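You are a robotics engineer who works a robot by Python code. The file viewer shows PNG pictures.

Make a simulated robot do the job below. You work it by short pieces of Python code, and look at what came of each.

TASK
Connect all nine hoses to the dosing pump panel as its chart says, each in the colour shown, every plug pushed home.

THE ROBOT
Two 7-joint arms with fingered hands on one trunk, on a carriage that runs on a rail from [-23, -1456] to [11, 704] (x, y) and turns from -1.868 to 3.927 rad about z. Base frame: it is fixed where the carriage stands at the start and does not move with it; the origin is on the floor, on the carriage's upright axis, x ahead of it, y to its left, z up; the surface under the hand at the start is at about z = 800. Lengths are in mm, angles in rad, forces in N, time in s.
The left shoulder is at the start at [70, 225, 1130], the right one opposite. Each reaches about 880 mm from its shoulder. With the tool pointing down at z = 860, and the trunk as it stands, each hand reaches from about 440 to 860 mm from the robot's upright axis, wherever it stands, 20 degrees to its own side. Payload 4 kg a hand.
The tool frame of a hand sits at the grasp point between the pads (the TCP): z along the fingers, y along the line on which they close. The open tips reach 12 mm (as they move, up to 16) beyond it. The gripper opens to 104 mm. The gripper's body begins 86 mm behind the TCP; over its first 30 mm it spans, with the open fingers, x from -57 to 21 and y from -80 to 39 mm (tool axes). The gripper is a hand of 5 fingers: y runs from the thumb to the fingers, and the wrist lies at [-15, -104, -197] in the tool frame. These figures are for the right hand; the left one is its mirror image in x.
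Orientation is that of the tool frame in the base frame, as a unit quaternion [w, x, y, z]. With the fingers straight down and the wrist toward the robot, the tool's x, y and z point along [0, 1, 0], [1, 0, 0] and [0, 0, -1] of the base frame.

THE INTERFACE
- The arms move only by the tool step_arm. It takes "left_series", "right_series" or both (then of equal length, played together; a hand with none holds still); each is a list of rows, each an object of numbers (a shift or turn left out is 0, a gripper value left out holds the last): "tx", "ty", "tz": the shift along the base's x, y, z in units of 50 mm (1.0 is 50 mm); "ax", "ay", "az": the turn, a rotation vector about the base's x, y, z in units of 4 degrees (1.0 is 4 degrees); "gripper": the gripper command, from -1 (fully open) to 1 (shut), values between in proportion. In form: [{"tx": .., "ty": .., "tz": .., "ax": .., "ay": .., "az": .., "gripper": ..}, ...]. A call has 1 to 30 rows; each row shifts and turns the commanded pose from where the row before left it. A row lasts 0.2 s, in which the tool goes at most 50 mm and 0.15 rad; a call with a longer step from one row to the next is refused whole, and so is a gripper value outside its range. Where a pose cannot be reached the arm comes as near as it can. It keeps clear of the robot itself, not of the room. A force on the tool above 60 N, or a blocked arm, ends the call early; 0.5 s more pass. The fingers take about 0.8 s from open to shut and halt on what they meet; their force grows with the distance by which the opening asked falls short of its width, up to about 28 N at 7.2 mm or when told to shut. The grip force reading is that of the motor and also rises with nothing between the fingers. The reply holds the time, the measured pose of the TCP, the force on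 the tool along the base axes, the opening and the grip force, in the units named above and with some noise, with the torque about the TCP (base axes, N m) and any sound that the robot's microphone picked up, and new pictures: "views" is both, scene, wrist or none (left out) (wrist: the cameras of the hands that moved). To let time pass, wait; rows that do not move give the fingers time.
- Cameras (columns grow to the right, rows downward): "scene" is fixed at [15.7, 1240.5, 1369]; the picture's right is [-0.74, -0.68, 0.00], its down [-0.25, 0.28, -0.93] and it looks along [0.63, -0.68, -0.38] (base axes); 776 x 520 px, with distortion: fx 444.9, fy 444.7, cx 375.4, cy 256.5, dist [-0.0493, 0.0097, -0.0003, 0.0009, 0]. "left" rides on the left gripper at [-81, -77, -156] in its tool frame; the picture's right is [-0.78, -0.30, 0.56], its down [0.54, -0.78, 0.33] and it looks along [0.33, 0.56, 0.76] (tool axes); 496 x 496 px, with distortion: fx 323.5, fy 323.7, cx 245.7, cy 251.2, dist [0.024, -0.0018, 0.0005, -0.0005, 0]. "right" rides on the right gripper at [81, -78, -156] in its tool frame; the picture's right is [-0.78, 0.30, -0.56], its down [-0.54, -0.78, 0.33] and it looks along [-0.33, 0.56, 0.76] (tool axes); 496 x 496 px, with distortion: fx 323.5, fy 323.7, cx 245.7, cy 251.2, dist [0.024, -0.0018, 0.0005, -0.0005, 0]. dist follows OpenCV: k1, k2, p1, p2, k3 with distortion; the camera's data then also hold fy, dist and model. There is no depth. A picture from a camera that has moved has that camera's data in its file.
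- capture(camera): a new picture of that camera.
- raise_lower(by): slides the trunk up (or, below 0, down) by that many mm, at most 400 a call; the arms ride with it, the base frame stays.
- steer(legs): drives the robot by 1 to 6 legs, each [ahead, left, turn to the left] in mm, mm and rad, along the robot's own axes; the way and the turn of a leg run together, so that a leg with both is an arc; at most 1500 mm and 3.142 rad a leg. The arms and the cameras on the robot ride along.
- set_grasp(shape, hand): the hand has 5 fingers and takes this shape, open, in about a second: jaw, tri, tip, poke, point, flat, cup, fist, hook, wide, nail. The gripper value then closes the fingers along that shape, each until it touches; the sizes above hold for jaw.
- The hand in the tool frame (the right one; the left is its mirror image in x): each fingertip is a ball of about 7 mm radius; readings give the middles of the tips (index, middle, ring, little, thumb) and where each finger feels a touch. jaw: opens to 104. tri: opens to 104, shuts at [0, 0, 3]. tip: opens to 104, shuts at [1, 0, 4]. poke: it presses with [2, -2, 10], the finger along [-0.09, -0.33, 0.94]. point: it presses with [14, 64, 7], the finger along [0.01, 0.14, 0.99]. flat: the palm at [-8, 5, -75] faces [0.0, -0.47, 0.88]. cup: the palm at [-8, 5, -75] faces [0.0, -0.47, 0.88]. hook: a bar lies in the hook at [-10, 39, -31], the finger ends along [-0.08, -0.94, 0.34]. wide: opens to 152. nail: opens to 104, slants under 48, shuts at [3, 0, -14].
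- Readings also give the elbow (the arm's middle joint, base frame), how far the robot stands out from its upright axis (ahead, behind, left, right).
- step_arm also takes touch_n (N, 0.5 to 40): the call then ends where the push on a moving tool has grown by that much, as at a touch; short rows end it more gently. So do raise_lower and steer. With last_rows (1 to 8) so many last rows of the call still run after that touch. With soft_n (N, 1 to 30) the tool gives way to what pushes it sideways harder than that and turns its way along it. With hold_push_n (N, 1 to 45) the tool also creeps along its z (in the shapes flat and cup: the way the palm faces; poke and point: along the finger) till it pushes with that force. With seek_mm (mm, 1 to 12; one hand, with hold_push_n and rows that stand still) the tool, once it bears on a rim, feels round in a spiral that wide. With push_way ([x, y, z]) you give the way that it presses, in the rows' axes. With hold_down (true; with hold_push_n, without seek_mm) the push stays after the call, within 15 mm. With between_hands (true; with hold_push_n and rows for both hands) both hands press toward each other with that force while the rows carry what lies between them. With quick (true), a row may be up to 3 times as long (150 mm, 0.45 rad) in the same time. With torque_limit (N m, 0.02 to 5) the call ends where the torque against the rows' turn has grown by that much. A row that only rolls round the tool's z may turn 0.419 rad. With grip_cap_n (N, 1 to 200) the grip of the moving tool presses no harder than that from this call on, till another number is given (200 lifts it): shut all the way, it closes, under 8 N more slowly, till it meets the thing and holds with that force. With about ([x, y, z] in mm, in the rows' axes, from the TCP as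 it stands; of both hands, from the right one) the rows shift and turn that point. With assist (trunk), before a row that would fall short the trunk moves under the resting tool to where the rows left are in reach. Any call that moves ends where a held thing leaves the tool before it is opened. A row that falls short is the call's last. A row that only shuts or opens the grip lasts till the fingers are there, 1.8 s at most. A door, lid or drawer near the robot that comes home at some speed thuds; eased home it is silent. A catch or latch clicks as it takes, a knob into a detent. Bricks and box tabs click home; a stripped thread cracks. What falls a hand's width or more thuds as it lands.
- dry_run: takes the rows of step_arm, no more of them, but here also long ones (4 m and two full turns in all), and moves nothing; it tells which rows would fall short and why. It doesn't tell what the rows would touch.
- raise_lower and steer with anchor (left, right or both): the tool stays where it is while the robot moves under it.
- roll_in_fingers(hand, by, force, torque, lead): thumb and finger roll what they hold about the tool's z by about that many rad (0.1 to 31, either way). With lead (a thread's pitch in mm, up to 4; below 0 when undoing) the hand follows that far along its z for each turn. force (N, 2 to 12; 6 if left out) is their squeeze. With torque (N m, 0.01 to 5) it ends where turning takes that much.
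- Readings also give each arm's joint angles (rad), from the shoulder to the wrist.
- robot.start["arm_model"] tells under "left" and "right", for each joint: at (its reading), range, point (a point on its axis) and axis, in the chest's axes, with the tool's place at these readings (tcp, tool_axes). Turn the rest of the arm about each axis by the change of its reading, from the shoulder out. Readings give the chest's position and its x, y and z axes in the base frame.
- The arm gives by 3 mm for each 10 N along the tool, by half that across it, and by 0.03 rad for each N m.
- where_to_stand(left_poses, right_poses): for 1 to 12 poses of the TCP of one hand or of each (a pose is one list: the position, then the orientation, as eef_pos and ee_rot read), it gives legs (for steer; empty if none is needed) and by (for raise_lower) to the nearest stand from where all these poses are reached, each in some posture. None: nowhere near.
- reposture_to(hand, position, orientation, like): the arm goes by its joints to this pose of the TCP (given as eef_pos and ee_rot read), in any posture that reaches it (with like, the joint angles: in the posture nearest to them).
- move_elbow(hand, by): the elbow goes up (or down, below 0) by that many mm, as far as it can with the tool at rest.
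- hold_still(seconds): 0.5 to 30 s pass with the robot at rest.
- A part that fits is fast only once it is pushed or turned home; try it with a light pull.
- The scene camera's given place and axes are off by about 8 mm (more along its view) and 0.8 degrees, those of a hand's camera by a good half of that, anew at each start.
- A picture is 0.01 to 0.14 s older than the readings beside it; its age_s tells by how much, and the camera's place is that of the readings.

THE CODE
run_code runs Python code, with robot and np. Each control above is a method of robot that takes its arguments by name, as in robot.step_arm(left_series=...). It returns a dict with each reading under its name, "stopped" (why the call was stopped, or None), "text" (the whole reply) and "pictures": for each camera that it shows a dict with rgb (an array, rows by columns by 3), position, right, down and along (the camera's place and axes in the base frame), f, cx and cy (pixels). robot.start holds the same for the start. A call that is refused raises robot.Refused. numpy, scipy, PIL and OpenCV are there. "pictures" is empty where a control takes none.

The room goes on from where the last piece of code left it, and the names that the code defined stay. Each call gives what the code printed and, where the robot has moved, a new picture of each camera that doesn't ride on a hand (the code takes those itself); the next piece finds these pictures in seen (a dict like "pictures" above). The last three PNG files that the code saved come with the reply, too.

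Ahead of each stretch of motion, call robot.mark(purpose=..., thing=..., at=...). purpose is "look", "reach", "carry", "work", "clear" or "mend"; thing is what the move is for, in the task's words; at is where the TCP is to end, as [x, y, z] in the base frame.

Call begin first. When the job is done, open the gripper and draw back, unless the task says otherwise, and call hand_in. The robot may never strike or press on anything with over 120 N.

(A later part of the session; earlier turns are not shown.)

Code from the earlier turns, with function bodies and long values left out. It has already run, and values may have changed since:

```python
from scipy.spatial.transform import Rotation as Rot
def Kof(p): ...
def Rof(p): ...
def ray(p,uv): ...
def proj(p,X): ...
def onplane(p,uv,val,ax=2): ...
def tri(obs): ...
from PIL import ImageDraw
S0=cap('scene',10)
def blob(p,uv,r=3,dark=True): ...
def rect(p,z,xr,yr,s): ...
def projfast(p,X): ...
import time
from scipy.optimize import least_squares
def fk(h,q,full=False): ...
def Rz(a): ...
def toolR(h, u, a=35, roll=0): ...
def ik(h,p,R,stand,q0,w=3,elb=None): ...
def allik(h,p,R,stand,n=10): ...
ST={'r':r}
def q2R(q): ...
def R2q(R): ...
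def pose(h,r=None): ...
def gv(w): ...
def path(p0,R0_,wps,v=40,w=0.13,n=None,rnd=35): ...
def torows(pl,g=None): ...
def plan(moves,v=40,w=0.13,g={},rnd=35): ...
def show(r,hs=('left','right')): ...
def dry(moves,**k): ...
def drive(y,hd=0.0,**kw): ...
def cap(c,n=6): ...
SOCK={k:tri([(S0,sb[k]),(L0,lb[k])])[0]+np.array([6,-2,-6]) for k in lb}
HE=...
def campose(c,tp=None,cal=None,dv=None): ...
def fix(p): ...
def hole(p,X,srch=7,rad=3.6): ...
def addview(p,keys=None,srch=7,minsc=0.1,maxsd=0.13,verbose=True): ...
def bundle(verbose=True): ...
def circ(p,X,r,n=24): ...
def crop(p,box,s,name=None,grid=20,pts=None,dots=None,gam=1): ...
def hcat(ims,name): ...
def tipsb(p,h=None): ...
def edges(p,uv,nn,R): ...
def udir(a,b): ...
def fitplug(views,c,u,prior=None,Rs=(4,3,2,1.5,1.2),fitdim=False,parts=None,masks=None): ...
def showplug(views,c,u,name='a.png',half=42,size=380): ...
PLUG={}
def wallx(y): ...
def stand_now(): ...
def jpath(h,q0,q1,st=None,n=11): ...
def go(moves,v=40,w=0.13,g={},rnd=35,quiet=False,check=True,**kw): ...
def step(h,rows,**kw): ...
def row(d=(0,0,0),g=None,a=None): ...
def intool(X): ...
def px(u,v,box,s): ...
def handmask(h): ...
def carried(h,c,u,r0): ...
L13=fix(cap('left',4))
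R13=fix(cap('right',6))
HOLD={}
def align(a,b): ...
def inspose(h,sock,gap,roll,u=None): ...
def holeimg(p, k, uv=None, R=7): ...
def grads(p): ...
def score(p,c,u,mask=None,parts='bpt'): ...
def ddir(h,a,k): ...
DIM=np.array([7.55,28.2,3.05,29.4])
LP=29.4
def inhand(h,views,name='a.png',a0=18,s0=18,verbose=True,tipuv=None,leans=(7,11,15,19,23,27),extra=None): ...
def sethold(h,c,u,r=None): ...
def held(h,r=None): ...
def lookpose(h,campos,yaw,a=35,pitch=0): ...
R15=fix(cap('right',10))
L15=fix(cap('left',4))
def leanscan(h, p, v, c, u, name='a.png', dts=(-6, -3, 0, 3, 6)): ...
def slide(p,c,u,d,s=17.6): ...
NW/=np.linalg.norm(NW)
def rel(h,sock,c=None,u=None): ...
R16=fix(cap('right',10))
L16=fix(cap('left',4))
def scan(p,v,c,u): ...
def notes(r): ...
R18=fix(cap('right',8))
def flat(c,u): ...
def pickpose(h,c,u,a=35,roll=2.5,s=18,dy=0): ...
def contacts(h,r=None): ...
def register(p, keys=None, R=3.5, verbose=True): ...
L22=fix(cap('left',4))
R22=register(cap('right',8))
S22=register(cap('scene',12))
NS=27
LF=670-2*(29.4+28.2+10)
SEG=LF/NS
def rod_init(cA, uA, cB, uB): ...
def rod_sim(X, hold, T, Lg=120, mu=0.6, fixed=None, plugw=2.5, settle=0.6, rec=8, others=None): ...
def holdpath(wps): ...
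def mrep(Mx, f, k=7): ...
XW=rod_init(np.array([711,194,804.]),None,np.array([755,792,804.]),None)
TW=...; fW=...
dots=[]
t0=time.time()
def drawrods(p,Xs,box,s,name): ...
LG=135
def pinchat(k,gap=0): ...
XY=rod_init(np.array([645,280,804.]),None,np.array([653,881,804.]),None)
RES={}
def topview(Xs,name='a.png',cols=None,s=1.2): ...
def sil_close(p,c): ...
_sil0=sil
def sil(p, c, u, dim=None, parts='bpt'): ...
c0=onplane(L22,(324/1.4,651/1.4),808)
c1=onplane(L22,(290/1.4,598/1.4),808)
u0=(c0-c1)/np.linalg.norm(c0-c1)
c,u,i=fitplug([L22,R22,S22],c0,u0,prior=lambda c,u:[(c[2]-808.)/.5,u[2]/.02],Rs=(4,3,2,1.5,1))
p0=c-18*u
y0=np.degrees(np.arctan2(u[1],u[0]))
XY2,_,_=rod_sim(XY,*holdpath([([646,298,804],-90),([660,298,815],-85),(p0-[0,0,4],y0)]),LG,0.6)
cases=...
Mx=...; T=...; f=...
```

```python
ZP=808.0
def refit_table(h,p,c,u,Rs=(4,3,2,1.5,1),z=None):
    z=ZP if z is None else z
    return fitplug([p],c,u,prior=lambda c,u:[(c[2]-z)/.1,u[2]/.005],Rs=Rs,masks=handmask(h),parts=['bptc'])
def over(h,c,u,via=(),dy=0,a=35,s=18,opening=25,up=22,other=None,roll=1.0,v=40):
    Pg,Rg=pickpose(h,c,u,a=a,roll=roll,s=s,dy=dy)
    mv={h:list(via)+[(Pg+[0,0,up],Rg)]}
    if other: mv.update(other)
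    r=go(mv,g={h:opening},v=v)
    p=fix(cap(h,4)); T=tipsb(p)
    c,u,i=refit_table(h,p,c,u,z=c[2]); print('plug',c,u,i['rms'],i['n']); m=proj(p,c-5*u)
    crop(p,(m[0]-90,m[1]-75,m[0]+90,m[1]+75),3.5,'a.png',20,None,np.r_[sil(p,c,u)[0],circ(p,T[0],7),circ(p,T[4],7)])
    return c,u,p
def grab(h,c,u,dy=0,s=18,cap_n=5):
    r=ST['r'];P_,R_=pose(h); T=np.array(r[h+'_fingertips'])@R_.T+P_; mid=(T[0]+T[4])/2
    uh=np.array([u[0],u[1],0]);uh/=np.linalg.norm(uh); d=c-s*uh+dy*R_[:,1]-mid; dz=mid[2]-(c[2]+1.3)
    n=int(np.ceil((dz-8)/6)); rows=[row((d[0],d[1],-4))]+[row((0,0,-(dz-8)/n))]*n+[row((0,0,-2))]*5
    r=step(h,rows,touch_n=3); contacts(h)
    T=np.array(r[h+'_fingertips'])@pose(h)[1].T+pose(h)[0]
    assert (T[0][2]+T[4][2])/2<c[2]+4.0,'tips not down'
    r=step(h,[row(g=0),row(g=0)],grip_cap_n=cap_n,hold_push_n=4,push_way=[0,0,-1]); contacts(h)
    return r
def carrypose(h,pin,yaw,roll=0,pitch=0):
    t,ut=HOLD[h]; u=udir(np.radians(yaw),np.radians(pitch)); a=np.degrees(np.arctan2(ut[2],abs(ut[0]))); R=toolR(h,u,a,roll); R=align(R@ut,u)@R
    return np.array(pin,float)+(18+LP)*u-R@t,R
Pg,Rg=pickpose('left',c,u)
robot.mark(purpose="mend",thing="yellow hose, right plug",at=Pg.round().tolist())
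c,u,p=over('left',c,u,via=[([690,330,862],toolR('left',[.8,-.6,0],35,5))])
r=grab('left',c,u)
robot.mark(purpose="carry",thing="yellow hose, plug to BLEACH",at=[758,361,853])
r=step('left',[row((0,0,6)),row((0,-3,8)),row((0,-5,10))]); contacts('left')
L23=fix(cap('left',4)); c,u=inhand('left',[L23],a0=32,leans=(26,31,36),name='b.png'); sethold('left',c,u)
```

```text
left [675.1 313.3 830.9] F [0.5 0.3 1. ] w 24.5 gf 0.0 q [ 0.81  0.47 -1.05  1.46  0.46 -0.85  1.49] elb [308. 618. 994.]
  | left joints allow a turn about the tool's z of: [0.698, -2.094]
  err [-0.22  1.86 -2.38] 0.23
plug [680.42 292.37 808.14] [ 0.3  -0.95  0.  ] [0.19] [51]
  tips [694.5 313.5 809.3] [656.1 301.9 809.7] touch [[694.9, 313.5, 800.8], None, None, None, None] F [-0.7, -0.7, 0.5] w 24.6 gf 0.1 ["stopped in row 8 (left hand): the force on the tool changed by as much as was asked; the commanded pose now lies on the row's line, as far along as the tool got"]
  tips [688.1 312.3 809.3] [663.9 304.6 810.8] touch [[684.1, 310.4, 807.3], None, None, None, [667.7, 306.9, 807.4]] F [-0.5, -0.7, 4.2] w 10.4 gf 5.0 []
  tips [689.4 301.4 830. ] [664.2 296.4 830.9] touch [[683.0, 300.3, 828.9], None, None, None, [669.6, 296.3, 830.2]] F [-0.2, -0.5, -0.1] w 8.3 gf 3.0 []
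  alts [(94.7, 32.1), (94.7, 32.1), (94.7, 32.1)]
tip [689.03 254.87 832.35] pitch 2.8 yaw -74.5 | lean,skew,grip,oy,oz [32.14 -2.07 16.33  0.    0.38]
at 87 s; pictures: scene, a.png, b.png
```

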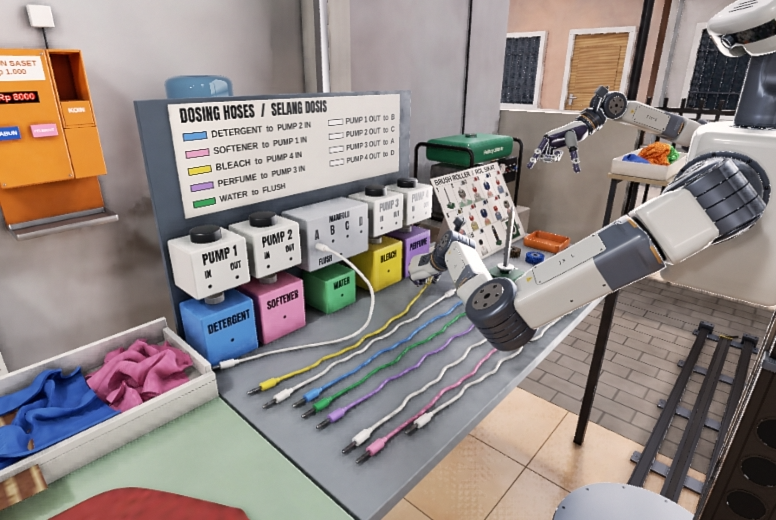

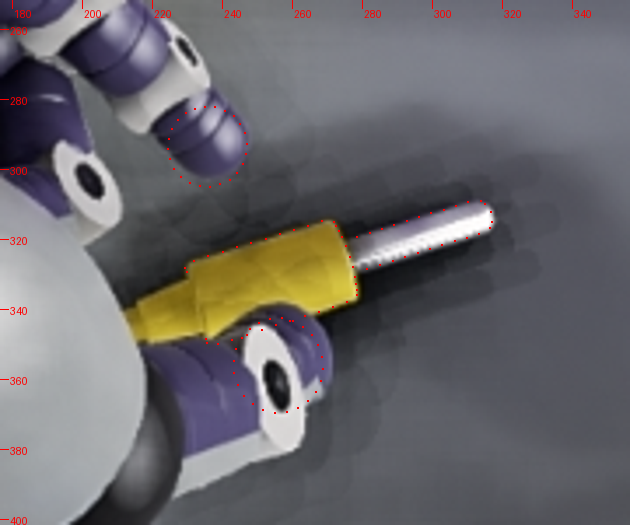

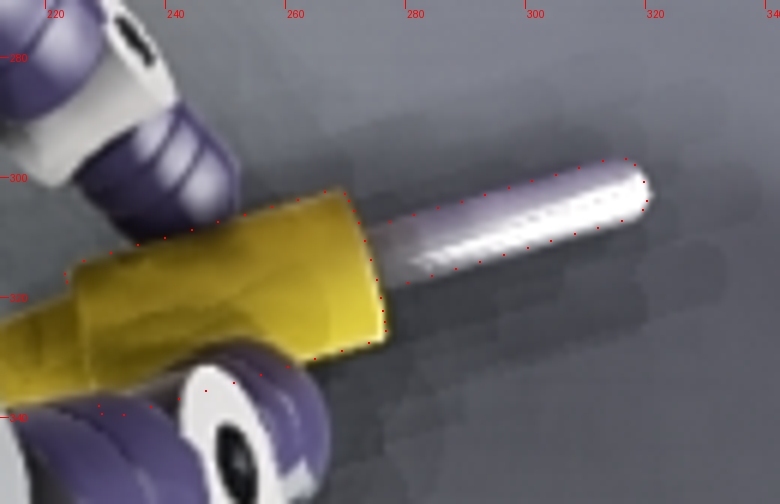

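```python
r=go({'left':[carrypose('left',[655,245,872],-65,2),carrypose('left',[635,280,892],-40,5)]},v=28,g={'left':0},grip_cap_n=10,rnd=25); contacts('left')
L24=fix(cap('left',4)); c,u=inhand('left',[L24],a0=30,s0=16.5,leans=(22,26,31,36),name='b.png')
```

```text
left [635.2 281.8 896.1] F [-0.2 -0.5  0.3] w 8.6 gf 4.7 q [ 0.79  0.24 -0.98  1.65  0.09 -1.62  2.04] elb [321. 544. 977.]
  | left_touch: [[0.1, 6.0, 5.0], -, -, -, [0.6, -8.4, 4.1]]
  | left joints allow a turn about the tool's z of: [6.283, -1.396]
  err [0.21 0.46 0.54] 0.47
  tips [644.4 288.7 892.2] [627.6 270.2 894.5] touch [[640.7, 284.6, 891.3], None, None, None, [631.2, 273.9, 893.1]] F [-0.2, -0.5, 0.3] w 8.6 gf 4.7 []
  alts [(75.1, 24.7), (75.1, 24.7), (75.1, 24.7), (75.0, 24.7)]
tip [670.86 249.4  899.17] pitch 7.8 yaw -40.7 | lean,skew,grip,oy,oz [24.67 -3.45 17.01  0.02  0.44]
at 89 s; pictures: scene, b.png
```

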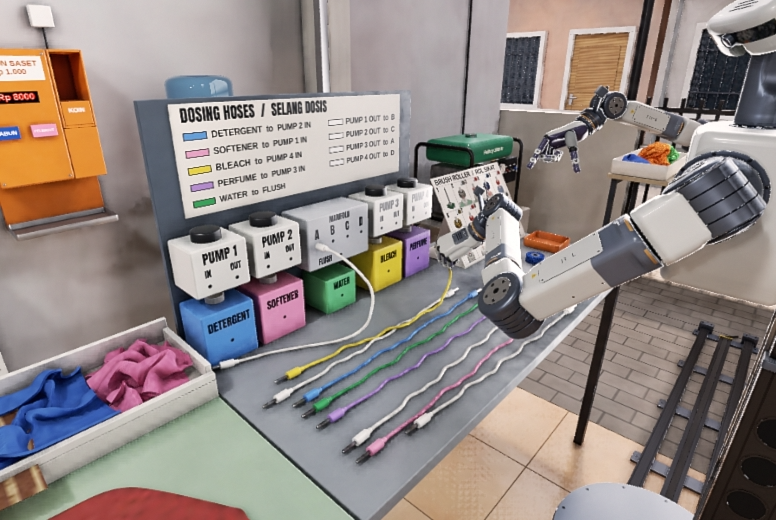

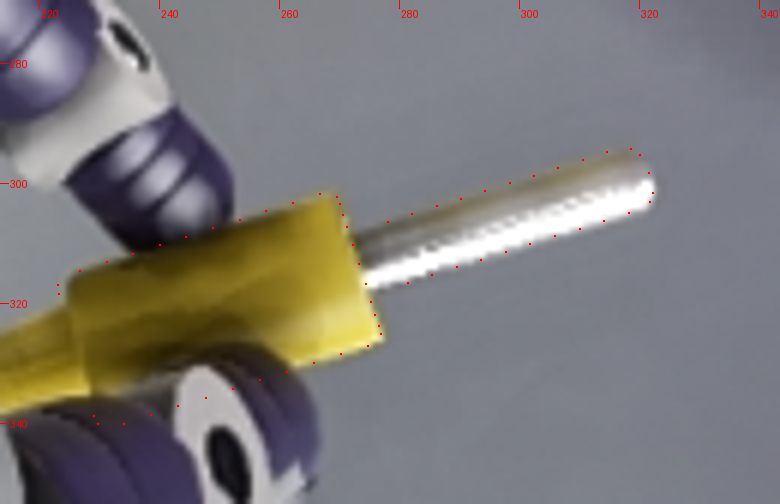

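```python
sethold('left',c,u)
Pt,Rt=inspose('left','BLE',14,6)
r=go({'left':[carrypose('left',[655,345,868],-12,6),(Pt,Rt)]},v=22,w=0.1,rnd=25); contacts('left')
def look(h,sock,seconds=('scene',),a0=None,leans=None,dshow=True):
    t,ut=HOLD[h]; a=np.degrees(np.arctan2(ut[2],abs(ut[0]))) if a0 is None else a0
    p=register(cap(h,4),R=4,verbose=False); vs=[register(cap(s,12),verbose=False) for s in seconds]
    print('own holes',list(p['ob']),p.get('dv'),[(v['cam'],len(v['ob'])) for v in vs])
    c,u=inhand(h,[p],a0=a-1,s0=17,leans=leans or (a-9,a-5,a-1,a+3),name=None); print('rel',*rel(h,sock,c,u))
    ds=[scan(p,v,c,u) for v in vs]; m=proj(p,c+8*u)
    hcat([crop(p,(m[0]-75,m[1]-50,m[0]+75,m[1]+50),4.5,None,20,proj(p,SOCK[sock]),sil(p,c,u)[0])]+[leanscan(h,p,v,c,u,None).resize((450,450)) for v in vs],'a.png')
    return p,vs,c,u,ds
p,vs,c,u,ds=look('left','BLE',('scene','right'))
```

```text
left [713.5 365.  855. ] F [ 0.  -0.6 -0.7] w 9.8 gf 4.5 q [ 0.97 -0.01 -0.84  0.93 -0.02 -1.74  2.33] elb [ 361.  461. 1018.]
  | left_touch: [[-1.2, 6.0, 5.1], -, -, -, [-0.6, -8.6, 4.1]]
  | left joints allow a turn about the tool's z of: [4.189, -0.698]
  err [-0.68  1.01  1.27] 0.51
  tips [715.6 376.1 850.6] [716.7 350.6 854.7] touch [[716.4, 370.7, 850.3], None, None, None, [716.1, 356.2, 852.4]] F [0.0, -0.6, -0.7] w 9.8 gf 4.5 []
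own holes ['WAT', 'BLE'] [ 0.65 -0.61 -0.48 -0.82  0.2  -1.24] [('scene', 16), ('right', 13)]
  alts [(66.0, 21.5), (66.0, 21.5), (66.0, 21.5), (65.9, 21.5)]
tip [762.88 364.27 854.14] pitch 2.6 yaw 1.8 | lean,skew,grip,oy,oz [21.54 -0.74 17.33 -0.52  0.67]
rel [-13.44   2.39   3.87] [2.71 2.58]
scan 5.0 [ 5  9 12 14 14 14 13 12  8  8 17 27 33 34 33 27 20]
scan -7.2 [26 25 23 22 20 17 15 14 13 13 13 14 13 12 12 13 15]
at 92 s; pictures: scene, a.png
```

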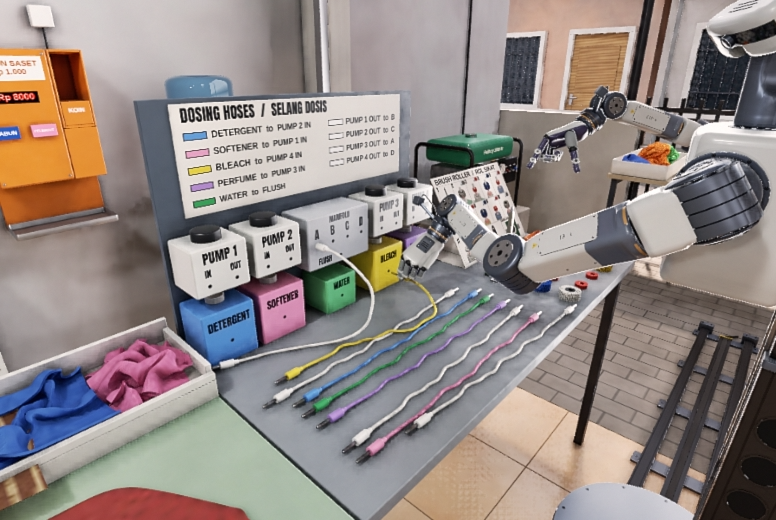

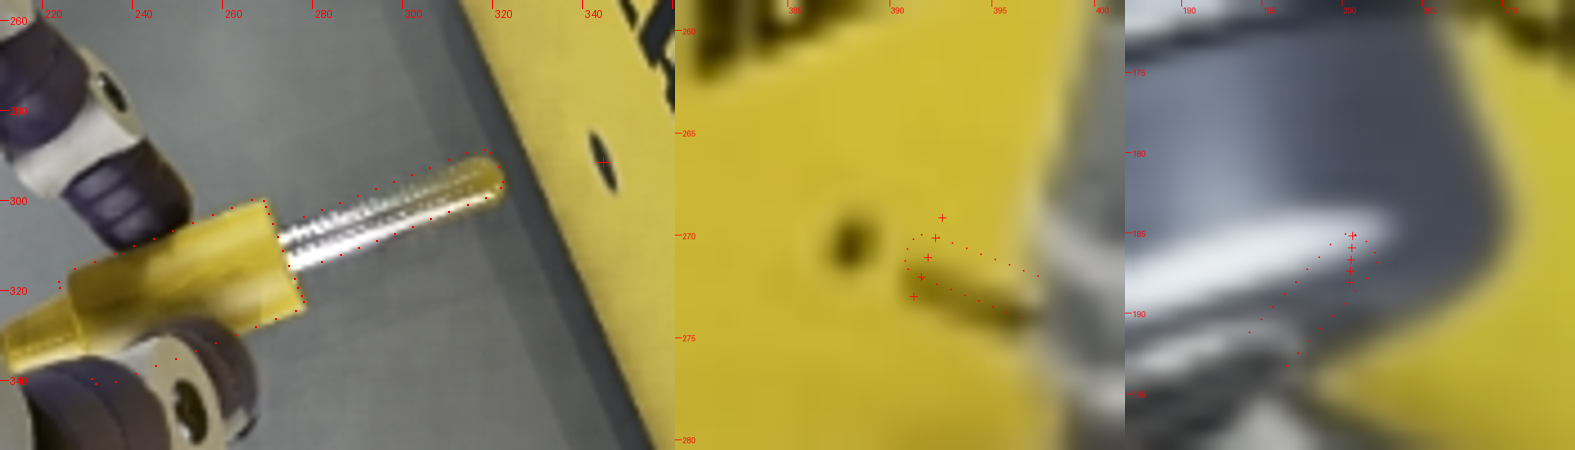

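```python
crop(p,(205,275,335,345),11,'a.png',10)
S25=vs[0]; crop(S25,(382,255,422,290),26,'b.png',5,None,np.r_[sil(S25,c,u,None,'bpt')[0]]);
```

```text
at 92 s; pictures: a.png, b.png
```

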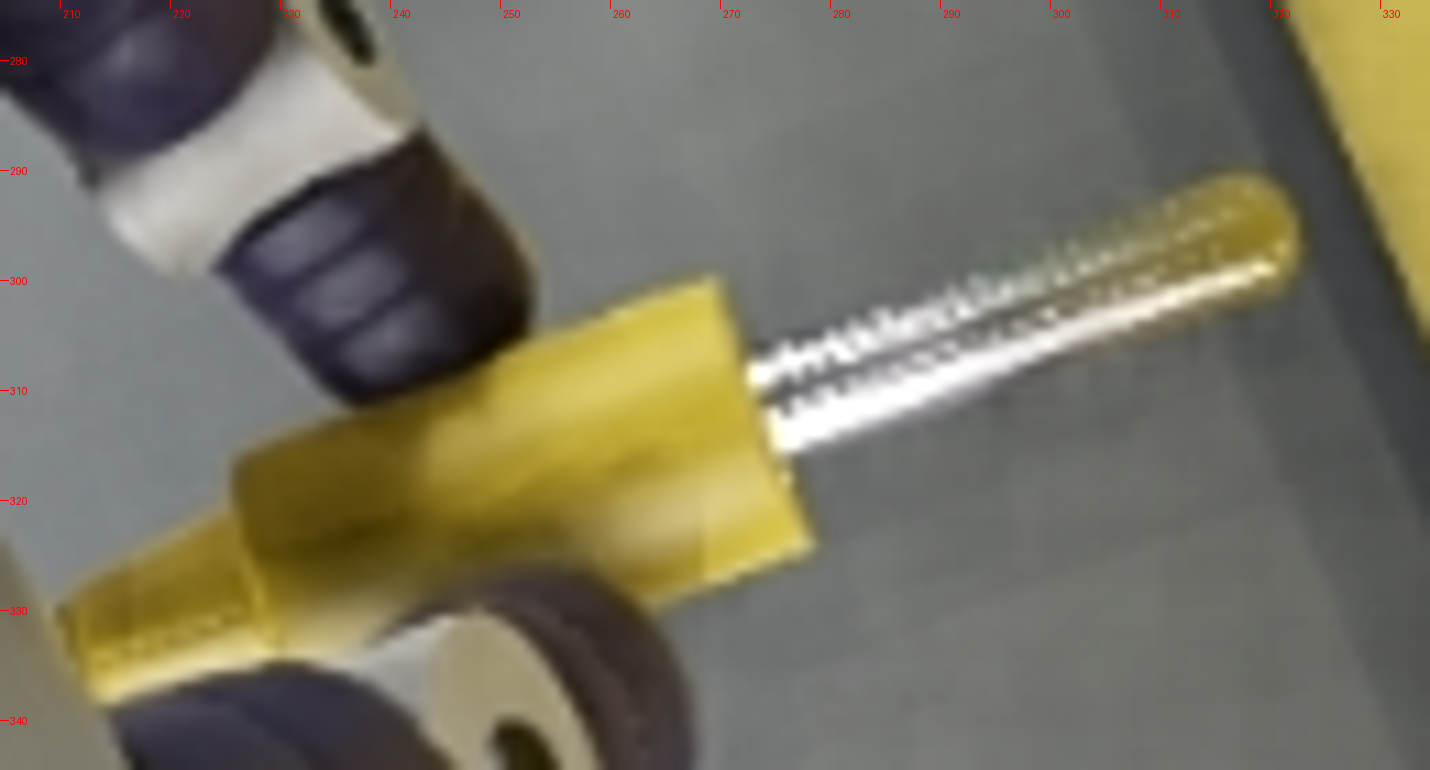

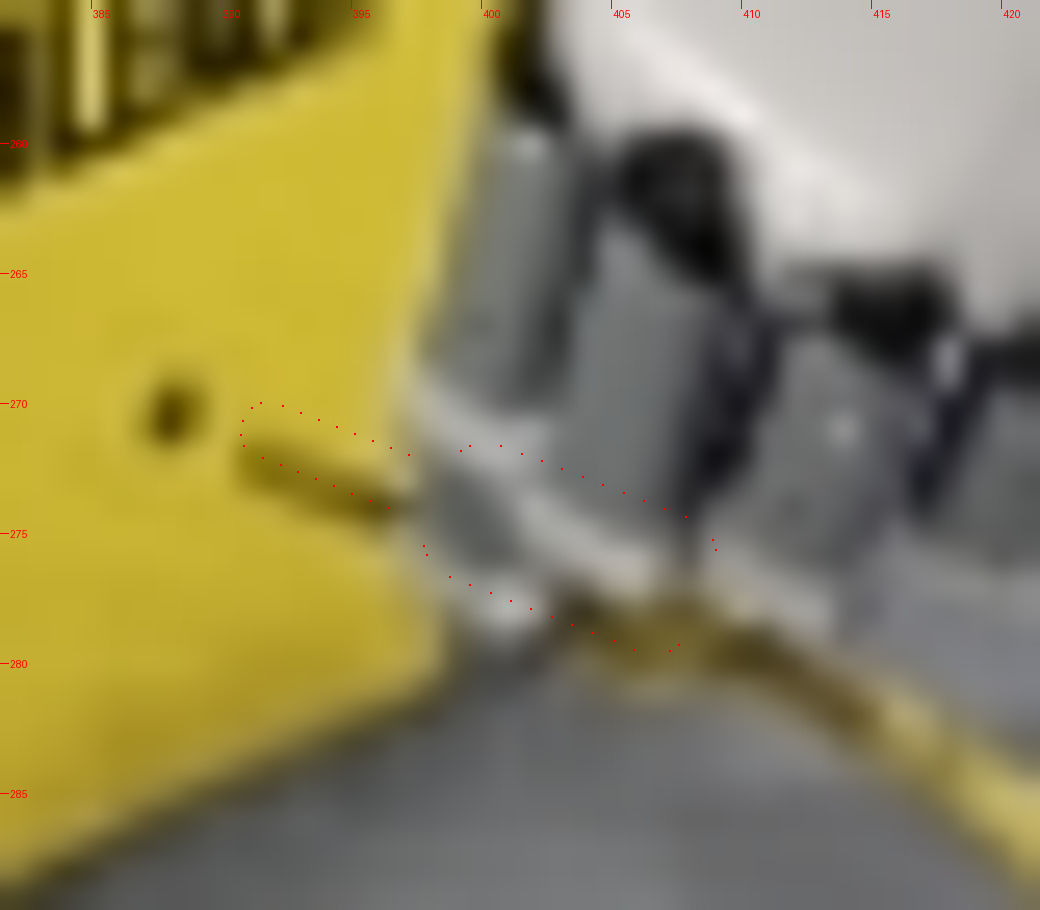

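```python
def sil(p,c,u,dim=None,parts='bpt'):
    rb,Lb,rp,Lp=DIM if dim is None else dim
    d=c-p['position'];n=np.cross(u,d);n/=np.linalg.norm(n);m=np.cross(n,u)
    D=abs(d@m); A=[];N=[]; th0=lambda r:np.arcsin(min(r/D,.9))
    def side(s0,s1,r,k):
        th=th0(r); s=np.linspace(s0,s1,k)[:,None]
        for sg in (1,-1):
            o=sg*n*np.cos(th)-m*np.sin(th); A.append(c+s*u+r*o);N.append(np.tile(o,(k,1)))
    def arc(s,r,sgm,ph,nu):
        ph=np.array(ph)[:,None]; o=sgm*m*np.cos(ph)+n*np.sin(ph); A.append(c+s*u+r*o); N.append(np.tile(nu*u,(len(ph),1)))
    close='c' in parts
    if 'b' in parts:
        side(-Lb+2,-1.5,rb,10)
        if close:
            arc(0,rb-.15,-1,[-1.1,-.9,-.7,-.5,-.25,0,.25,.5,.7,.9,1.1],1)
            if 'F' in parts: arc(0,rb-.15,1,[-1.15,-.95,-.75,-.6,.6,.75,.95,1.15],1)
            arc(-Lb,rb-.15,1 if 'G' in parts else -1,[-1.15,-1.05,-.95,-.85,-.75,.75,.85,.95,1.05,1.15],-1)
        else:
            for s,sg in ((0,1),(-Lb,-1)):
                far=np.sign((c+s*u-p['position'])@u*sg); arc(s,rb-.3,-far,[-1.05,-.85,.85,1.05],sg)
    if 'p' in parts: side(4 if close else 9,Lp-3,rp,10 if close else 8)
    if 't' in parts:
        f=2.4; t=c+(Lp-f)*u; dd=t-p['position'];dd/=np.linalg.norm(dd); e=np.cross(dd,n);e*=np.sign(e@u)
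        for ph in ((-.9,-.65,-.4,-.2,0,.2,.4,.65,.9) if close else (-.9,-.45,0,.45,.9)):
            o=e*np.cos(ph)+n*np.sin(ph); w=o-(o@u)*u; w=w/max(np.linalg.norm(w),.25); A.append((t+(rp-f)*w+f*o)[None]);N.append(o[None])
    A=np.concatenate(A);N=np.concatenate(N);uv=projfast(p,A);nn=projfast(p,A+.2*N)-uv;nn/=np.linalg.norm(nn,axis=1)[:,None]
    return uv,nn,A
def inhand(h,views,name='a.png',a0=25,s0=17.5,verbose=True,leans=None,tipuv=None,oz0=2.0,extra=None):
    p=views[0];T=tipsb(p,h);mid=(T[0]+T[4])/2;P_,R_=pose(h,p['r']); leans=leans or (a0-8,a0-4,a0,a0+4)
    def cu(x):
        u=R_@ddir(h,x[0],x[1]); e2=R_[:,1]; e3=np.cross(u,e2); e3*=np.sign(e3@R_[:,2]); return mid+x[2]*u+x[3]*e2+x[4]*e3,u
    def prior(x): return np.r_[(x[3]-.6)/1.2,(x[4]-oz0)/1.8,x[1]/12,(x[0]-a0)/15]
    def gamma(c,u): return (p['position']-c)@u/np.linalg.norm(p['position']-c)
    def pts_(c,u): return 'bptc'+('F' if gamma(c,u)>.09 else '')+('G' if gamma(c-28*u,u)<0 else '')
    hm=handmask(h); c,u=cu([a0,-2,s0,.6,oz0]); mk=hm(p,sil(p,c,u,None,'bptc')[2],None); cand=[]
    mb=mk.copy(); mb[41:61]*=.4
    for k in np.arange(-16,12.1,1):
        for s in np.arange(s0-4.2,s0+4.3,.6):
            for oy in (-1.0,-.3,.4,1.1,1.8,2.5):
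                x=[a0,k,s,oy,oz0]; cand.append((score(p,*cu(x),mb,'bptc'),x))
    cand.sort(key=lambda t:-t[0]); x0=np.array(cand[0][1],float); res=[]
    c,u=cu(x0); tuv=proj(p,c+LP*u) if tipuv is None else np.array(tipuv); ruv=proj(p,c)
    for a in leans:
      for oz in (oz0-1.5,oz0+2):
        def g(y):
            c,u=cu([a,y[0],y[1],y[2],oz]); return np.r_[(proj(p,c+LP*u)-tuv)*(.5 if tipuv is None else 2),proj(p,c)-ruv]
        x=np.r_[a,least_squares(g,x0[1:4],method='lm').x,oz]
        for R in (2.5,1.5,1):
            c,u=cu(x); q=pts_(c,u); uv,nn,A=sil(p,c,u,None,q); e,w=edges(p,uv,nn,R); w=w*hm(p,A,uv)
            def f(x):
                c,u=cu(x); r=((sil(p,c,u,None,q)[0]-e)*nn).sum(1)*w/.3
                return np.r_[np.sign(r)*np.sqrt(np.log1p((r/1.5)**2))*1.5*.7,prior(x),extra(c,u) if extra else []]
            x=least_squares(f,x,method='lm',x_scale=[1,1,.5,.5,.5],max_nfev=50).x
        c,u=cu(x); s=score(p,c,u,mk,pts_(c,u).replace('F',''))
        if gamma(c,u)>.06: m2=np.zeros(len(mk)+8);m2[31:39]=1; s+=score(p,c,u,m2,'bptcF')*min(1,(gamma(c,u)-.06)/.04)*.6
        res.append((-s+.5*(prior(x)**2).sum()+(.5*(np.array(extra(c,u))**2).sum() if extra else 0),x))
    res.sort(key=lambda t:t[0]); x=res[0][1]; c,u=cu(x); p['parts']=pts_(c,u)
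    if verbose:
        print('  alts',[(round(float(-f),1),round(float(y[0]),1),round(float(y[4]),1)) for f,y in res[:6]])
        print('tip',c+LP*u,'pitch %.1f yaw %.1f'%(np.degrees(np.arcsin(u[2])),np.degrees(np.arctan2(u[1],u[0]))),'| lean,skew,grip,oy,oz',x)
    if name:
        m=proj(p,c+2*u); crop(p,(m[0]-66,m[1]-40,m[0]+66,m[1]+40),5.5,name,20,None,sil(p,c,u,None,p['parts'])[0])
    return c,u
L25=p
for a,b,a0 in ((L13,R13,20),(L15,R15,15),(L16,R16,15),(L25,S25,22)):
    c,u=inhand('left',[a],a0=a0,name='a.png' if a is L16 else 'b.png'); scan(a,b,c,u)
print(rel('left','BLE',c,u))
```

```text
alts [(95.6, 19.9, 0.8), (95.5, 19.9, 0.8), (90.7, 23.0, -0.1), (90.6, 23.0, -0.1), (90.6, 23.0, -0.1), (90.6, 22.9, -0.1)]
tip [681.29 179.37 860.71] pitch 5.1 yaw -103.1 | lean,skew,grip,oy,oz [19.93 -3.25 17.89  0.8   0.79]
scan 2.6 [10  9  8  7  7  6  7 10 13 13 14 15 14 13 11  9  8]
  alts [(75.3, 15.5, 4.1), (75.3, 15.4, 4.2), (75.3, 15.4, 4.2), (75.2, 15.4, 4.2), (75.2, 15.5, 4.1), (74.3, 15.6, 4.1)]
tip [740.1  617.36 992.54] pitch 4.2 yaw -0.2 | lean,skew,grip,oy,oz [15.48 -3.42 17.11  2.14  4.13]
scan -5.6 [25 29 31 31 29 25 19 11  6  5  6  7  7  8  7  6  5]
  alts [(71.3, 15.2, 3.9), (71.3, 15.2, 3.9), (71.2, 15.2, 3.9), (71.2, 15.2, 3.9), (71.2, 15.3, 3.9), (71.2, 15.3, 3.8)]
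tip [773.26 615.1  993.84] pitch -0.7 yaw 0.2 | lean,skew,grip,oy,oz [15.25 -3.04 17.08  1.75  3.92]
scan -5.6 [20 22 23 23 23 18 12 10 12 12 13 13 13 12 12 11 10]
  alts [(89.4, 18.5, 4.5), (89.3, 18.5, 4.5), (88.8, 18.5, 4.5), (88.7, 18.5, 4.5), (88.7, 18.5, 4.5), (88.7, 18.5, 4.5)]
tip [763.17 364.46 852.77] pitch 5.7 yaw 0.5 | lean,skew,grip,oy,oz [18.54 -2.39 17.44  1.14  4.48]
scan 2.5 [12 13 12 11 10  8  7 12 23 32 36 35 32 24 15  9  9]
(array([-13.15,   2.57,   2.5 ]), array([1.35, 5.72]))
at 92 s; pictures: a.png, b.png
```

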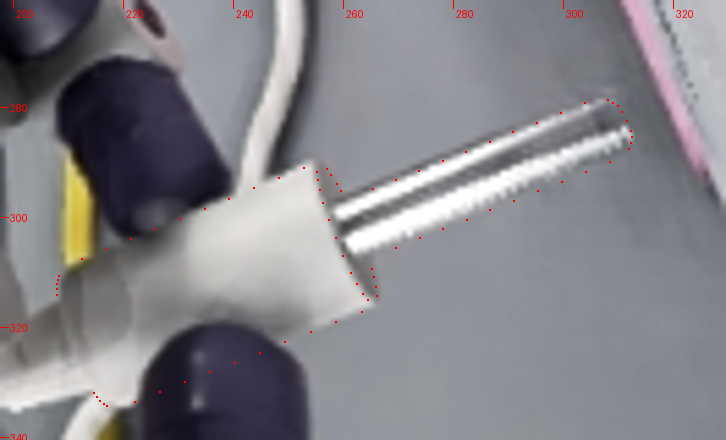

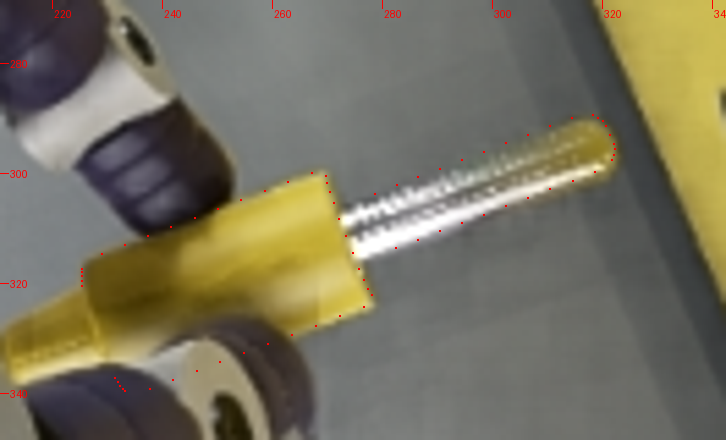

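```python
def shift(p,c,u,d):
    tip=c+LP*u; ry=tip-p['position']; ry/=np.linalg.norm(ry); return c+d*ry*.6+ry*d*.4,u
def cubegap(h,P_=None,R_=None):
    if P_ is None: P_,R_=pose(h)
    sg=1 if h=='right' else -1; C=P_+R_@np.array([87*sg,-88,-171.]); Rc=HE[h][1]@R_.T
    return wallx(C[1])-C[0]-12.5*np.abs(Rc@NW).sum(),C
c,u=slide(L25,c,u,2.5); c=c+[0,-.3,0]; sethold('left',c,u,L25['r']); print(rel('left','BLE'),cubegap('left'))
def feed(h,sock,depth=5):
    e,_=rel(h,sock); ey=np.array([-NW[1],NW[0],0]); ez=np.array([0,0,1.])
    d=(-4-e[0])*NW; l=-e[1]*ey-e[2]*ez
    r=step(h,[row(d*.45+l*.8),row(d*.35+l*.2),row(d*.2)]); e,a=rel(h,sock); print('at the hole',e,a)
    l=(-e[1]*ey-e[2]*ez)*.8; n=int(np.ceil((depth-e[0]-1.5)/2.5))
    r=step(h,[row(1.5*NW+l)]+[row((depth-e[0]-1.5)/n*NW)]*n,touch_n=2); print('fed',*rel(h,sock),r[h+'_ft_force'],notes(r),'cube',cubegap(h)[0].round(1))
    return r
def peek(h,sock,seconds=('scene',)):
    p=fix(cap(h,3)); c,u=held(h); m=proj(p,c+5*u); ims=[crop(p,(m[0]-75,m[1]-50,m[0]+75,m[1]+50),4,None,20,None,sil(p,c,u,None,'bptc')[0])]
    for s in seconds:
        v=fix(cap(s,8)); m=proj(v,SOCK[sock]-15*NW); hh=int(45*v['f']/np.linalg.norm(SOCK[sock]-v['position'])); ims.append(crop(v,(m[0]-hh,m[1]-hh,m[0]+hh,m[1]+hh),200/hh,None,10,proj(v,SOCK[sock])))
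    hcat(ims,'a.png'); return p
robot.mark(purpose="work",thing="yellow hose plug into BLEACH",at=(pose('left')[0]+44*NW).round().tolist())
r=feed('left','BLE',5); p=peek('left','BLE')
```

```text
(array([-12.74,   3.  ,   0.15]), array([2.22, 2.83])) (np.float64(33.2467281180499), array([ 726.  ,  296.75, 1054.35]))
at the hole [-4.88 -0.08 -1.16] [2.22 2.94]
fed [ 5.71  0.28 -0.05] [2.22 2.83] [0.8, -0.8, 0.3] [] cube 14.8
at 94 s; pictures: scene, a.png
```

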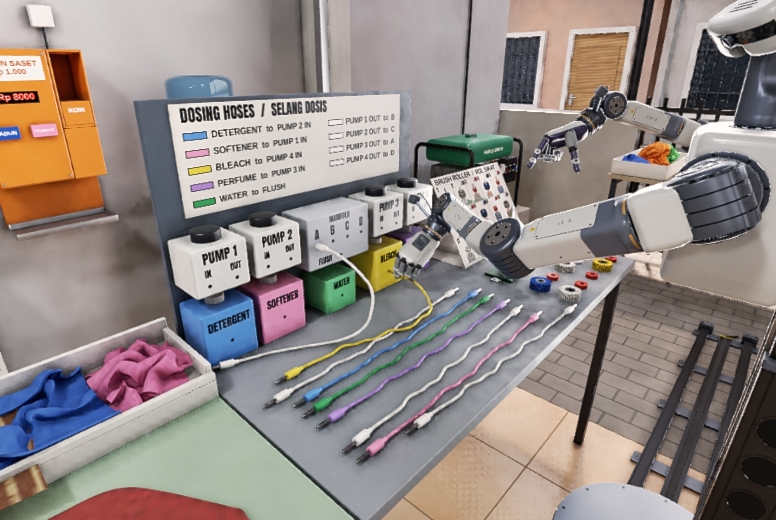

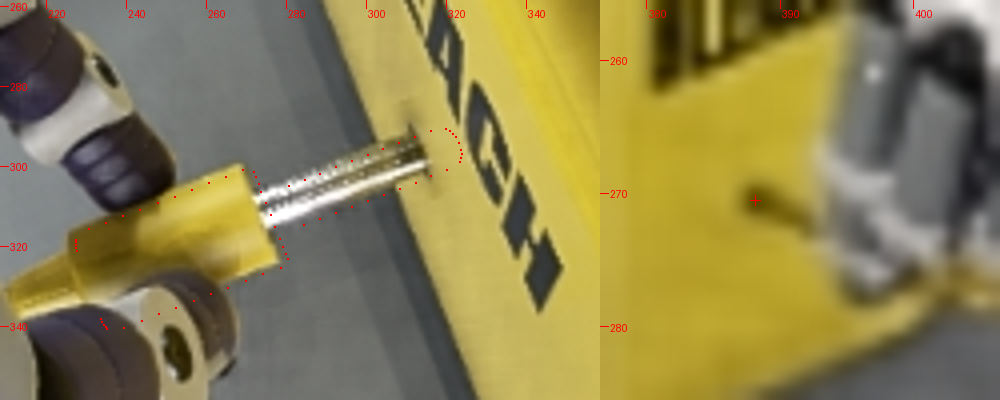

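```python
def pivot(h,sock,deg,depth=11,straighten=.6):
    P_,R_=pose(h); c,u=held(h); pin=c-17.5*u; e,a=rel(h,sock)
    sg=1 if h=='right' else -1; Rn=R_@Rot.from_rotvec([0,sg*np.radians(deg),0]).as_matrix()
    axis_pt=SOCK[sock]+(depth-LP-17.5)*NW; pn=pin+(depth-e[0])*NW; pn=pn+straighten*(axis_pt-pn)
    pt=R_.T@(pin-P_); n=max(int(np.ceil(deg/2.5)),2); pl=[]
    for t in np.linspace(0,1,n+1):
        Ri=R_@Rot.from_rotvec([0,sg*np.radians(deg)*t,0]).as_matrix(); pl.append((pin+(pn-pin)*t-Ri@pt,Ri))
    r=step(h,torows(pl)); un=SOCK[sock]+depth*NW-pn; un/=np.linalg.norm(un)
    HOLD[h]=(pt+(LP+17.5)*(Rn.T@un),Rn.T@un); print('pivot',*rel(h,sock),r[h+'_ft_force'],'w',r[h+'_gripper_width'],'gf',r[h+'_finger_force'],'cube',cubegap(h)[0].round(1),notes(r)); return r
def push(h,sock,to=36.5,capn=24):
    e,_=rel(h,sock); snap=False
    d=to-e[0]; n=int(np.ceil(d/3)); rows=[row(d/n*NW,g=0)]*n+[row(),row()]
    r=step(h,rows,grip_cap_n=capn,touch_n=24); F=r.get(h+'_mean force',r[h+'_ft_force'])
    print('push',rel(h,sock)[0],F,'w',r[h+'_gripper_width'],'gf',r[h+'_finger_force'],'cube',cubegap(h)[0].round(1),notes(r)); return r
r=pivot('left','BLE',9,11); contacts('left')
assert cubegap('left')[0]>28 and r['left_gripper_width']>4
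r=push('left','BLE'); contacts('left'); p=peek('left','BLE')
```

```text
pivot [10.54 -0.75  0.96] [0.99 1.15] [-0.4, -0.6, -0.2] w 10.0 gf 4.7 cube 40.6 []
  tips [738.1 373.  852.6] [737.8 348.8 855.8] touch [[738.2, 367.7, 851.3], None, None, None, [738.5, 353.7, 853.5]] F [-0.4, -0.6, -0.2] w 10.0 gf 4.7 []
push [36.74  0.92  0.79] [-1.2, 1.75, 3.88] w 6.2 gf 5.0 cube 15.3 []
  tips [764.3 367.  855.3] [763.7 356.9 856.4] touch [[765.3, 363.7, 851.5], None, None, None, [763.2, 360.8, 851.3]] F [-1.5, 1.0, 4.7] w 6.2 gf 5.0 []
at 98 s; pictures: scene, a.png
```

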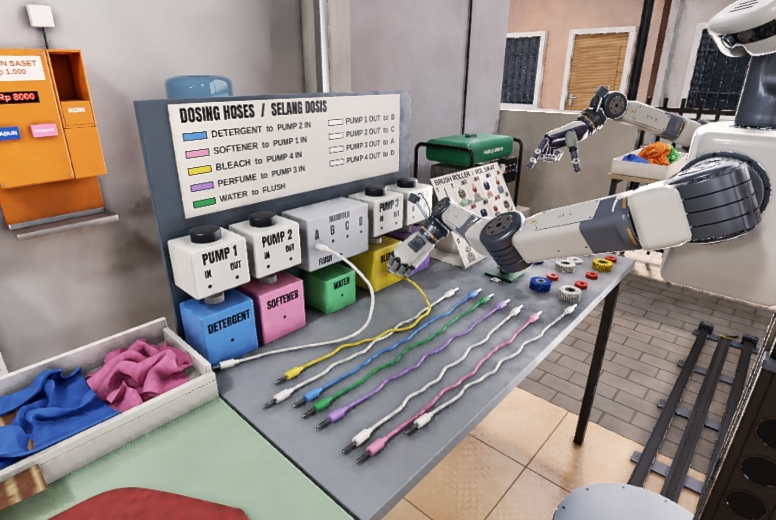

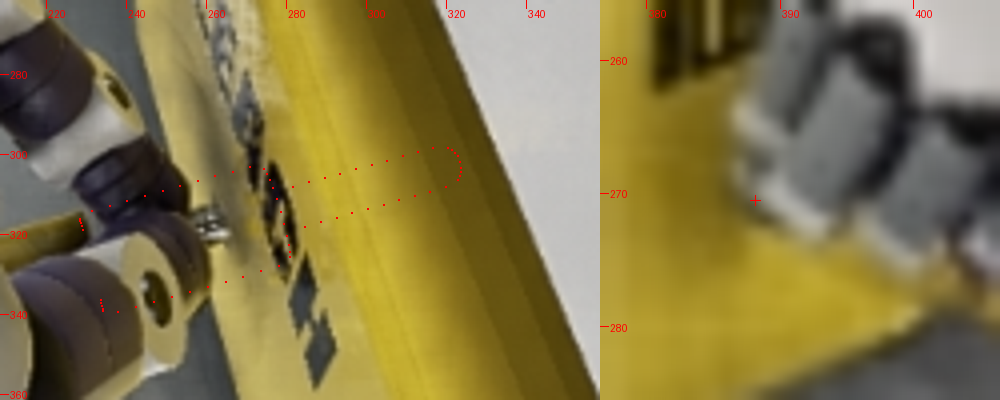

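```python
robot.mark(purpose="mend",thing="yellow hose plug in BLEACH",at=[738,362,850])
r=step('left',[row((0,0,1),g=26),row(g=26)])
def tipmid(h,r=None):
    r=r or ST['r'];P_,R_=pose(h,r); T=np.array(r[h+'_fingertips'])@R_.T+P_; return (T[0]+T[4])/2
m=tipmid('left'); print(m); d=np.array([740.5,362,848.5])-m
r=step('left',[row((d[0]*.35,0,0)),row((d[0]*.4,d[1],d[2]*.3)),row((d[0]*.25,0,d[2]*.7))]); contacts('left')
p=register(cap('left',4),R=4,verbose=False); v=fix(cap('scene',10))
def fitsock(views,sock,depth0,masks=None,parts=None):
    best=None
    for dp in depth0:
        c,u,i=fitplug(views,SOCK[sock]+(dp-LP)*NW,NW,prior=lambda c,u:np.r_[np.cross(SOCK[sock]-c,u)/.3,np.cross(u,NW)/.05],Rs=(3,2,1.5,1),masks=masks,parts=parts or ['bc']*len(views))
        s=sum(score(v,c,u,None,'bc') for v in views)
        if best is None or s>best[0]: best=(s,c,u,i)
    s,c,u,i=best; print(sock,'depth %.1f'%(LP+(c-SOCK[sock])@NW),'yaw,pitch',np.degrees([u@np.array([-NW[1],NW[0],0]),u[2]]),i['rms'],i['n']); return c,u
c,u=fitsock([p],'BLE',(9,12,15),handmask('left')); m=proj(p,c)
crop(p,(m[0]-85,m[1]-60,m[0]+65,m[1]+60),5,'a.png',20,None,sil(p,c,u,None,'bc')[0]);
```

```text
[764.33 360.77 852.46]
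  tips [739.7 381.8 845.2] [740.9 341.8 850.3] touch [None, None, None, None, None] F [0.0, 0.0, 0.4] w 26.0 gf 0.0 []
BLE depth 10.0 yaw,pitch [0.1  2.96] [0.27] [41]
at 99 s; pictures: scene, a.png
```

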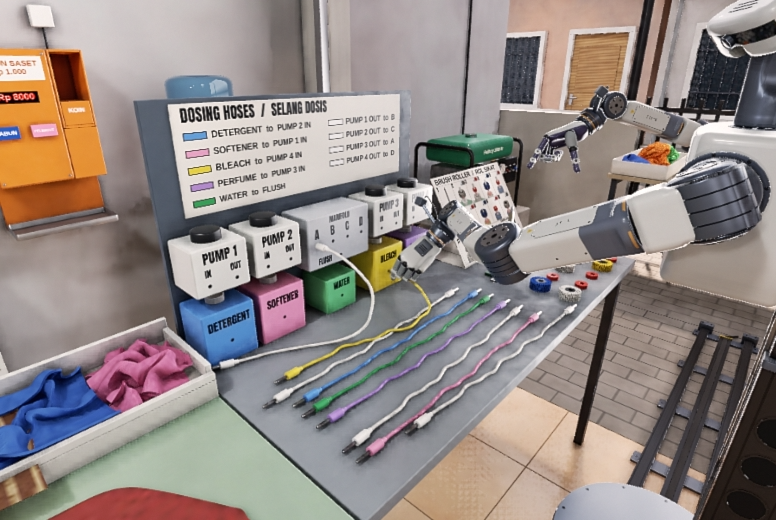

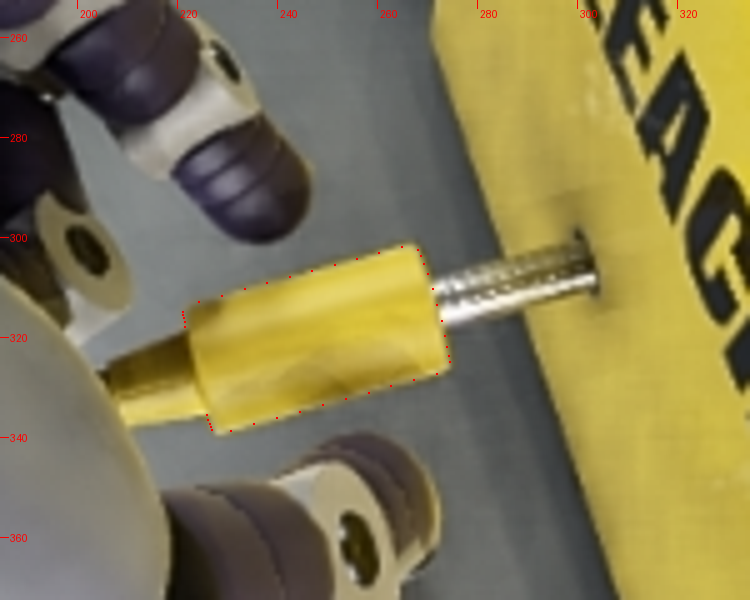

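```python
r=step('left',[row((-2,0,-2.5),g=22),row(g=0),row(g=0)],grip_cap_n=24); contacts('left')
sethold('left',c,NW); HOLD['left']=(pose('left')[1].T@(SOCK['BLE']+10*NW-pose('left')[0]),pose('left')[1].T@NW)
robot.mark(purpose="work",thing="yellow hose plug into BLEACH",at=(pose('left')[0]+21*NW).round().tolist())
r=push('left','BLE',23); contacts('left'); p=peek('left','BLE')
```

```text
tips [738.2 373.3 846.2] [738.  344.6 849.4] touch [[738.3, 366.8, 847.6], None, None, None, [738.7, 353.1, 849.8]] F [-0.3, 1.4, 0.0] w 12.9 gf 22.5 []
push [20.38  1.56  0.11] [-7.57, 1.36, -1.91] w 10.4 gf 24.4 cube 29.3 []
  tips [749.2 373.3 848. ] [747.2 351.  849.7] touch [[749.4, 369.0, 848.7], None, None, None, [747.4, 355.9, 850.2]] F [-7.3, 0.5, -2.3] w 10.4 gf 24.4 []
at 102 s; pictures: scene, a.png
```

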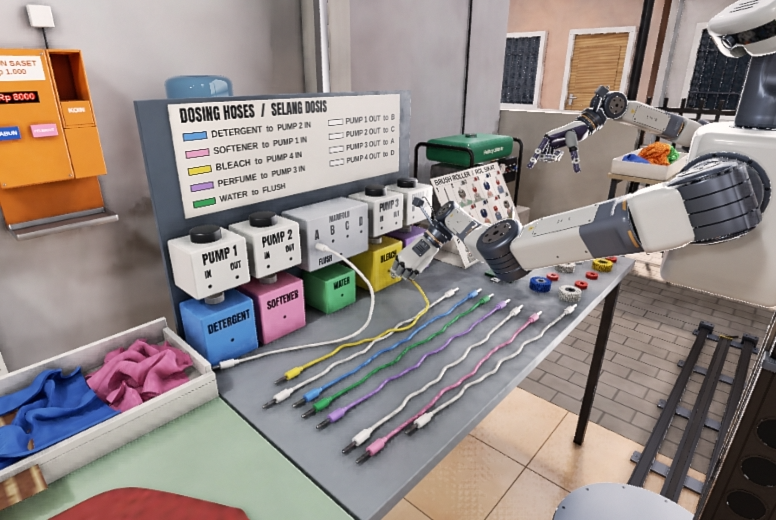

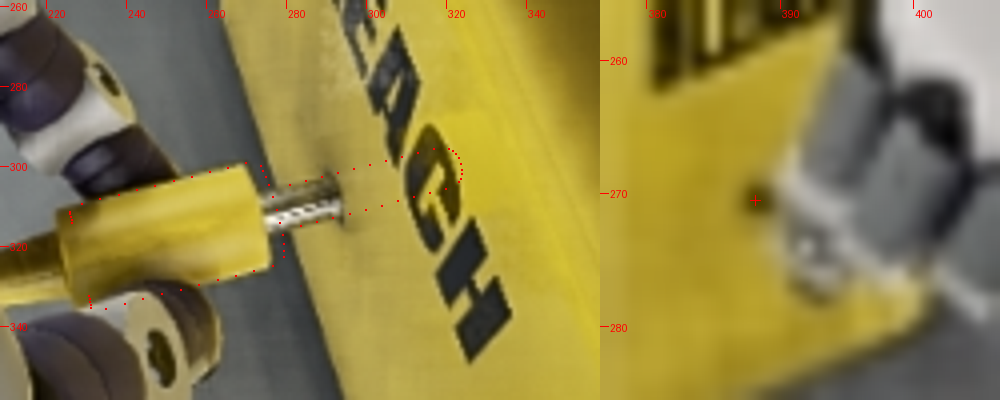

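```python
r=push('left','BLE',35); contacts('left')
def pull(h,sock):
    F=np.array(ST['r'].get(h+'_mean force',ST['r'][h+'_ft_force']))@NW; e0=rel(h,sock)[0][0]; d=(4.5-F)/1.75
    r=step(h,[row(-d/3*NW)]*3+[row(),row()]); print('pull',rel(h,sock)[0],'from',e0.round(1),r[h+'_mean force'],notes(r)); return r
if any('snap' in n for n in notes(r)): r=pull('left','BLE')
p=peek('left','BLE')
```

```text
push [32.97  1.75 -2.12] [-10.75, 0.72, -0.02] w 10.4 gf 24.0 cube 16.2 ['heard: snap']
  tips [761.8 373.3 845.9] [759.  350.4 846.4] touch [[761.4, 369.1, 846.3], None, None, None, [759.3, 354.7, 847.8]] F [-10.7, 1.4, -0.3] w 10.4 gf 24.0 ['heard: snap']
pull [28.8  -0.23 -2.88] from 33.0 [0.98, 0.95, -0.42] []
at 106 s; pictures: scene, a.png
```

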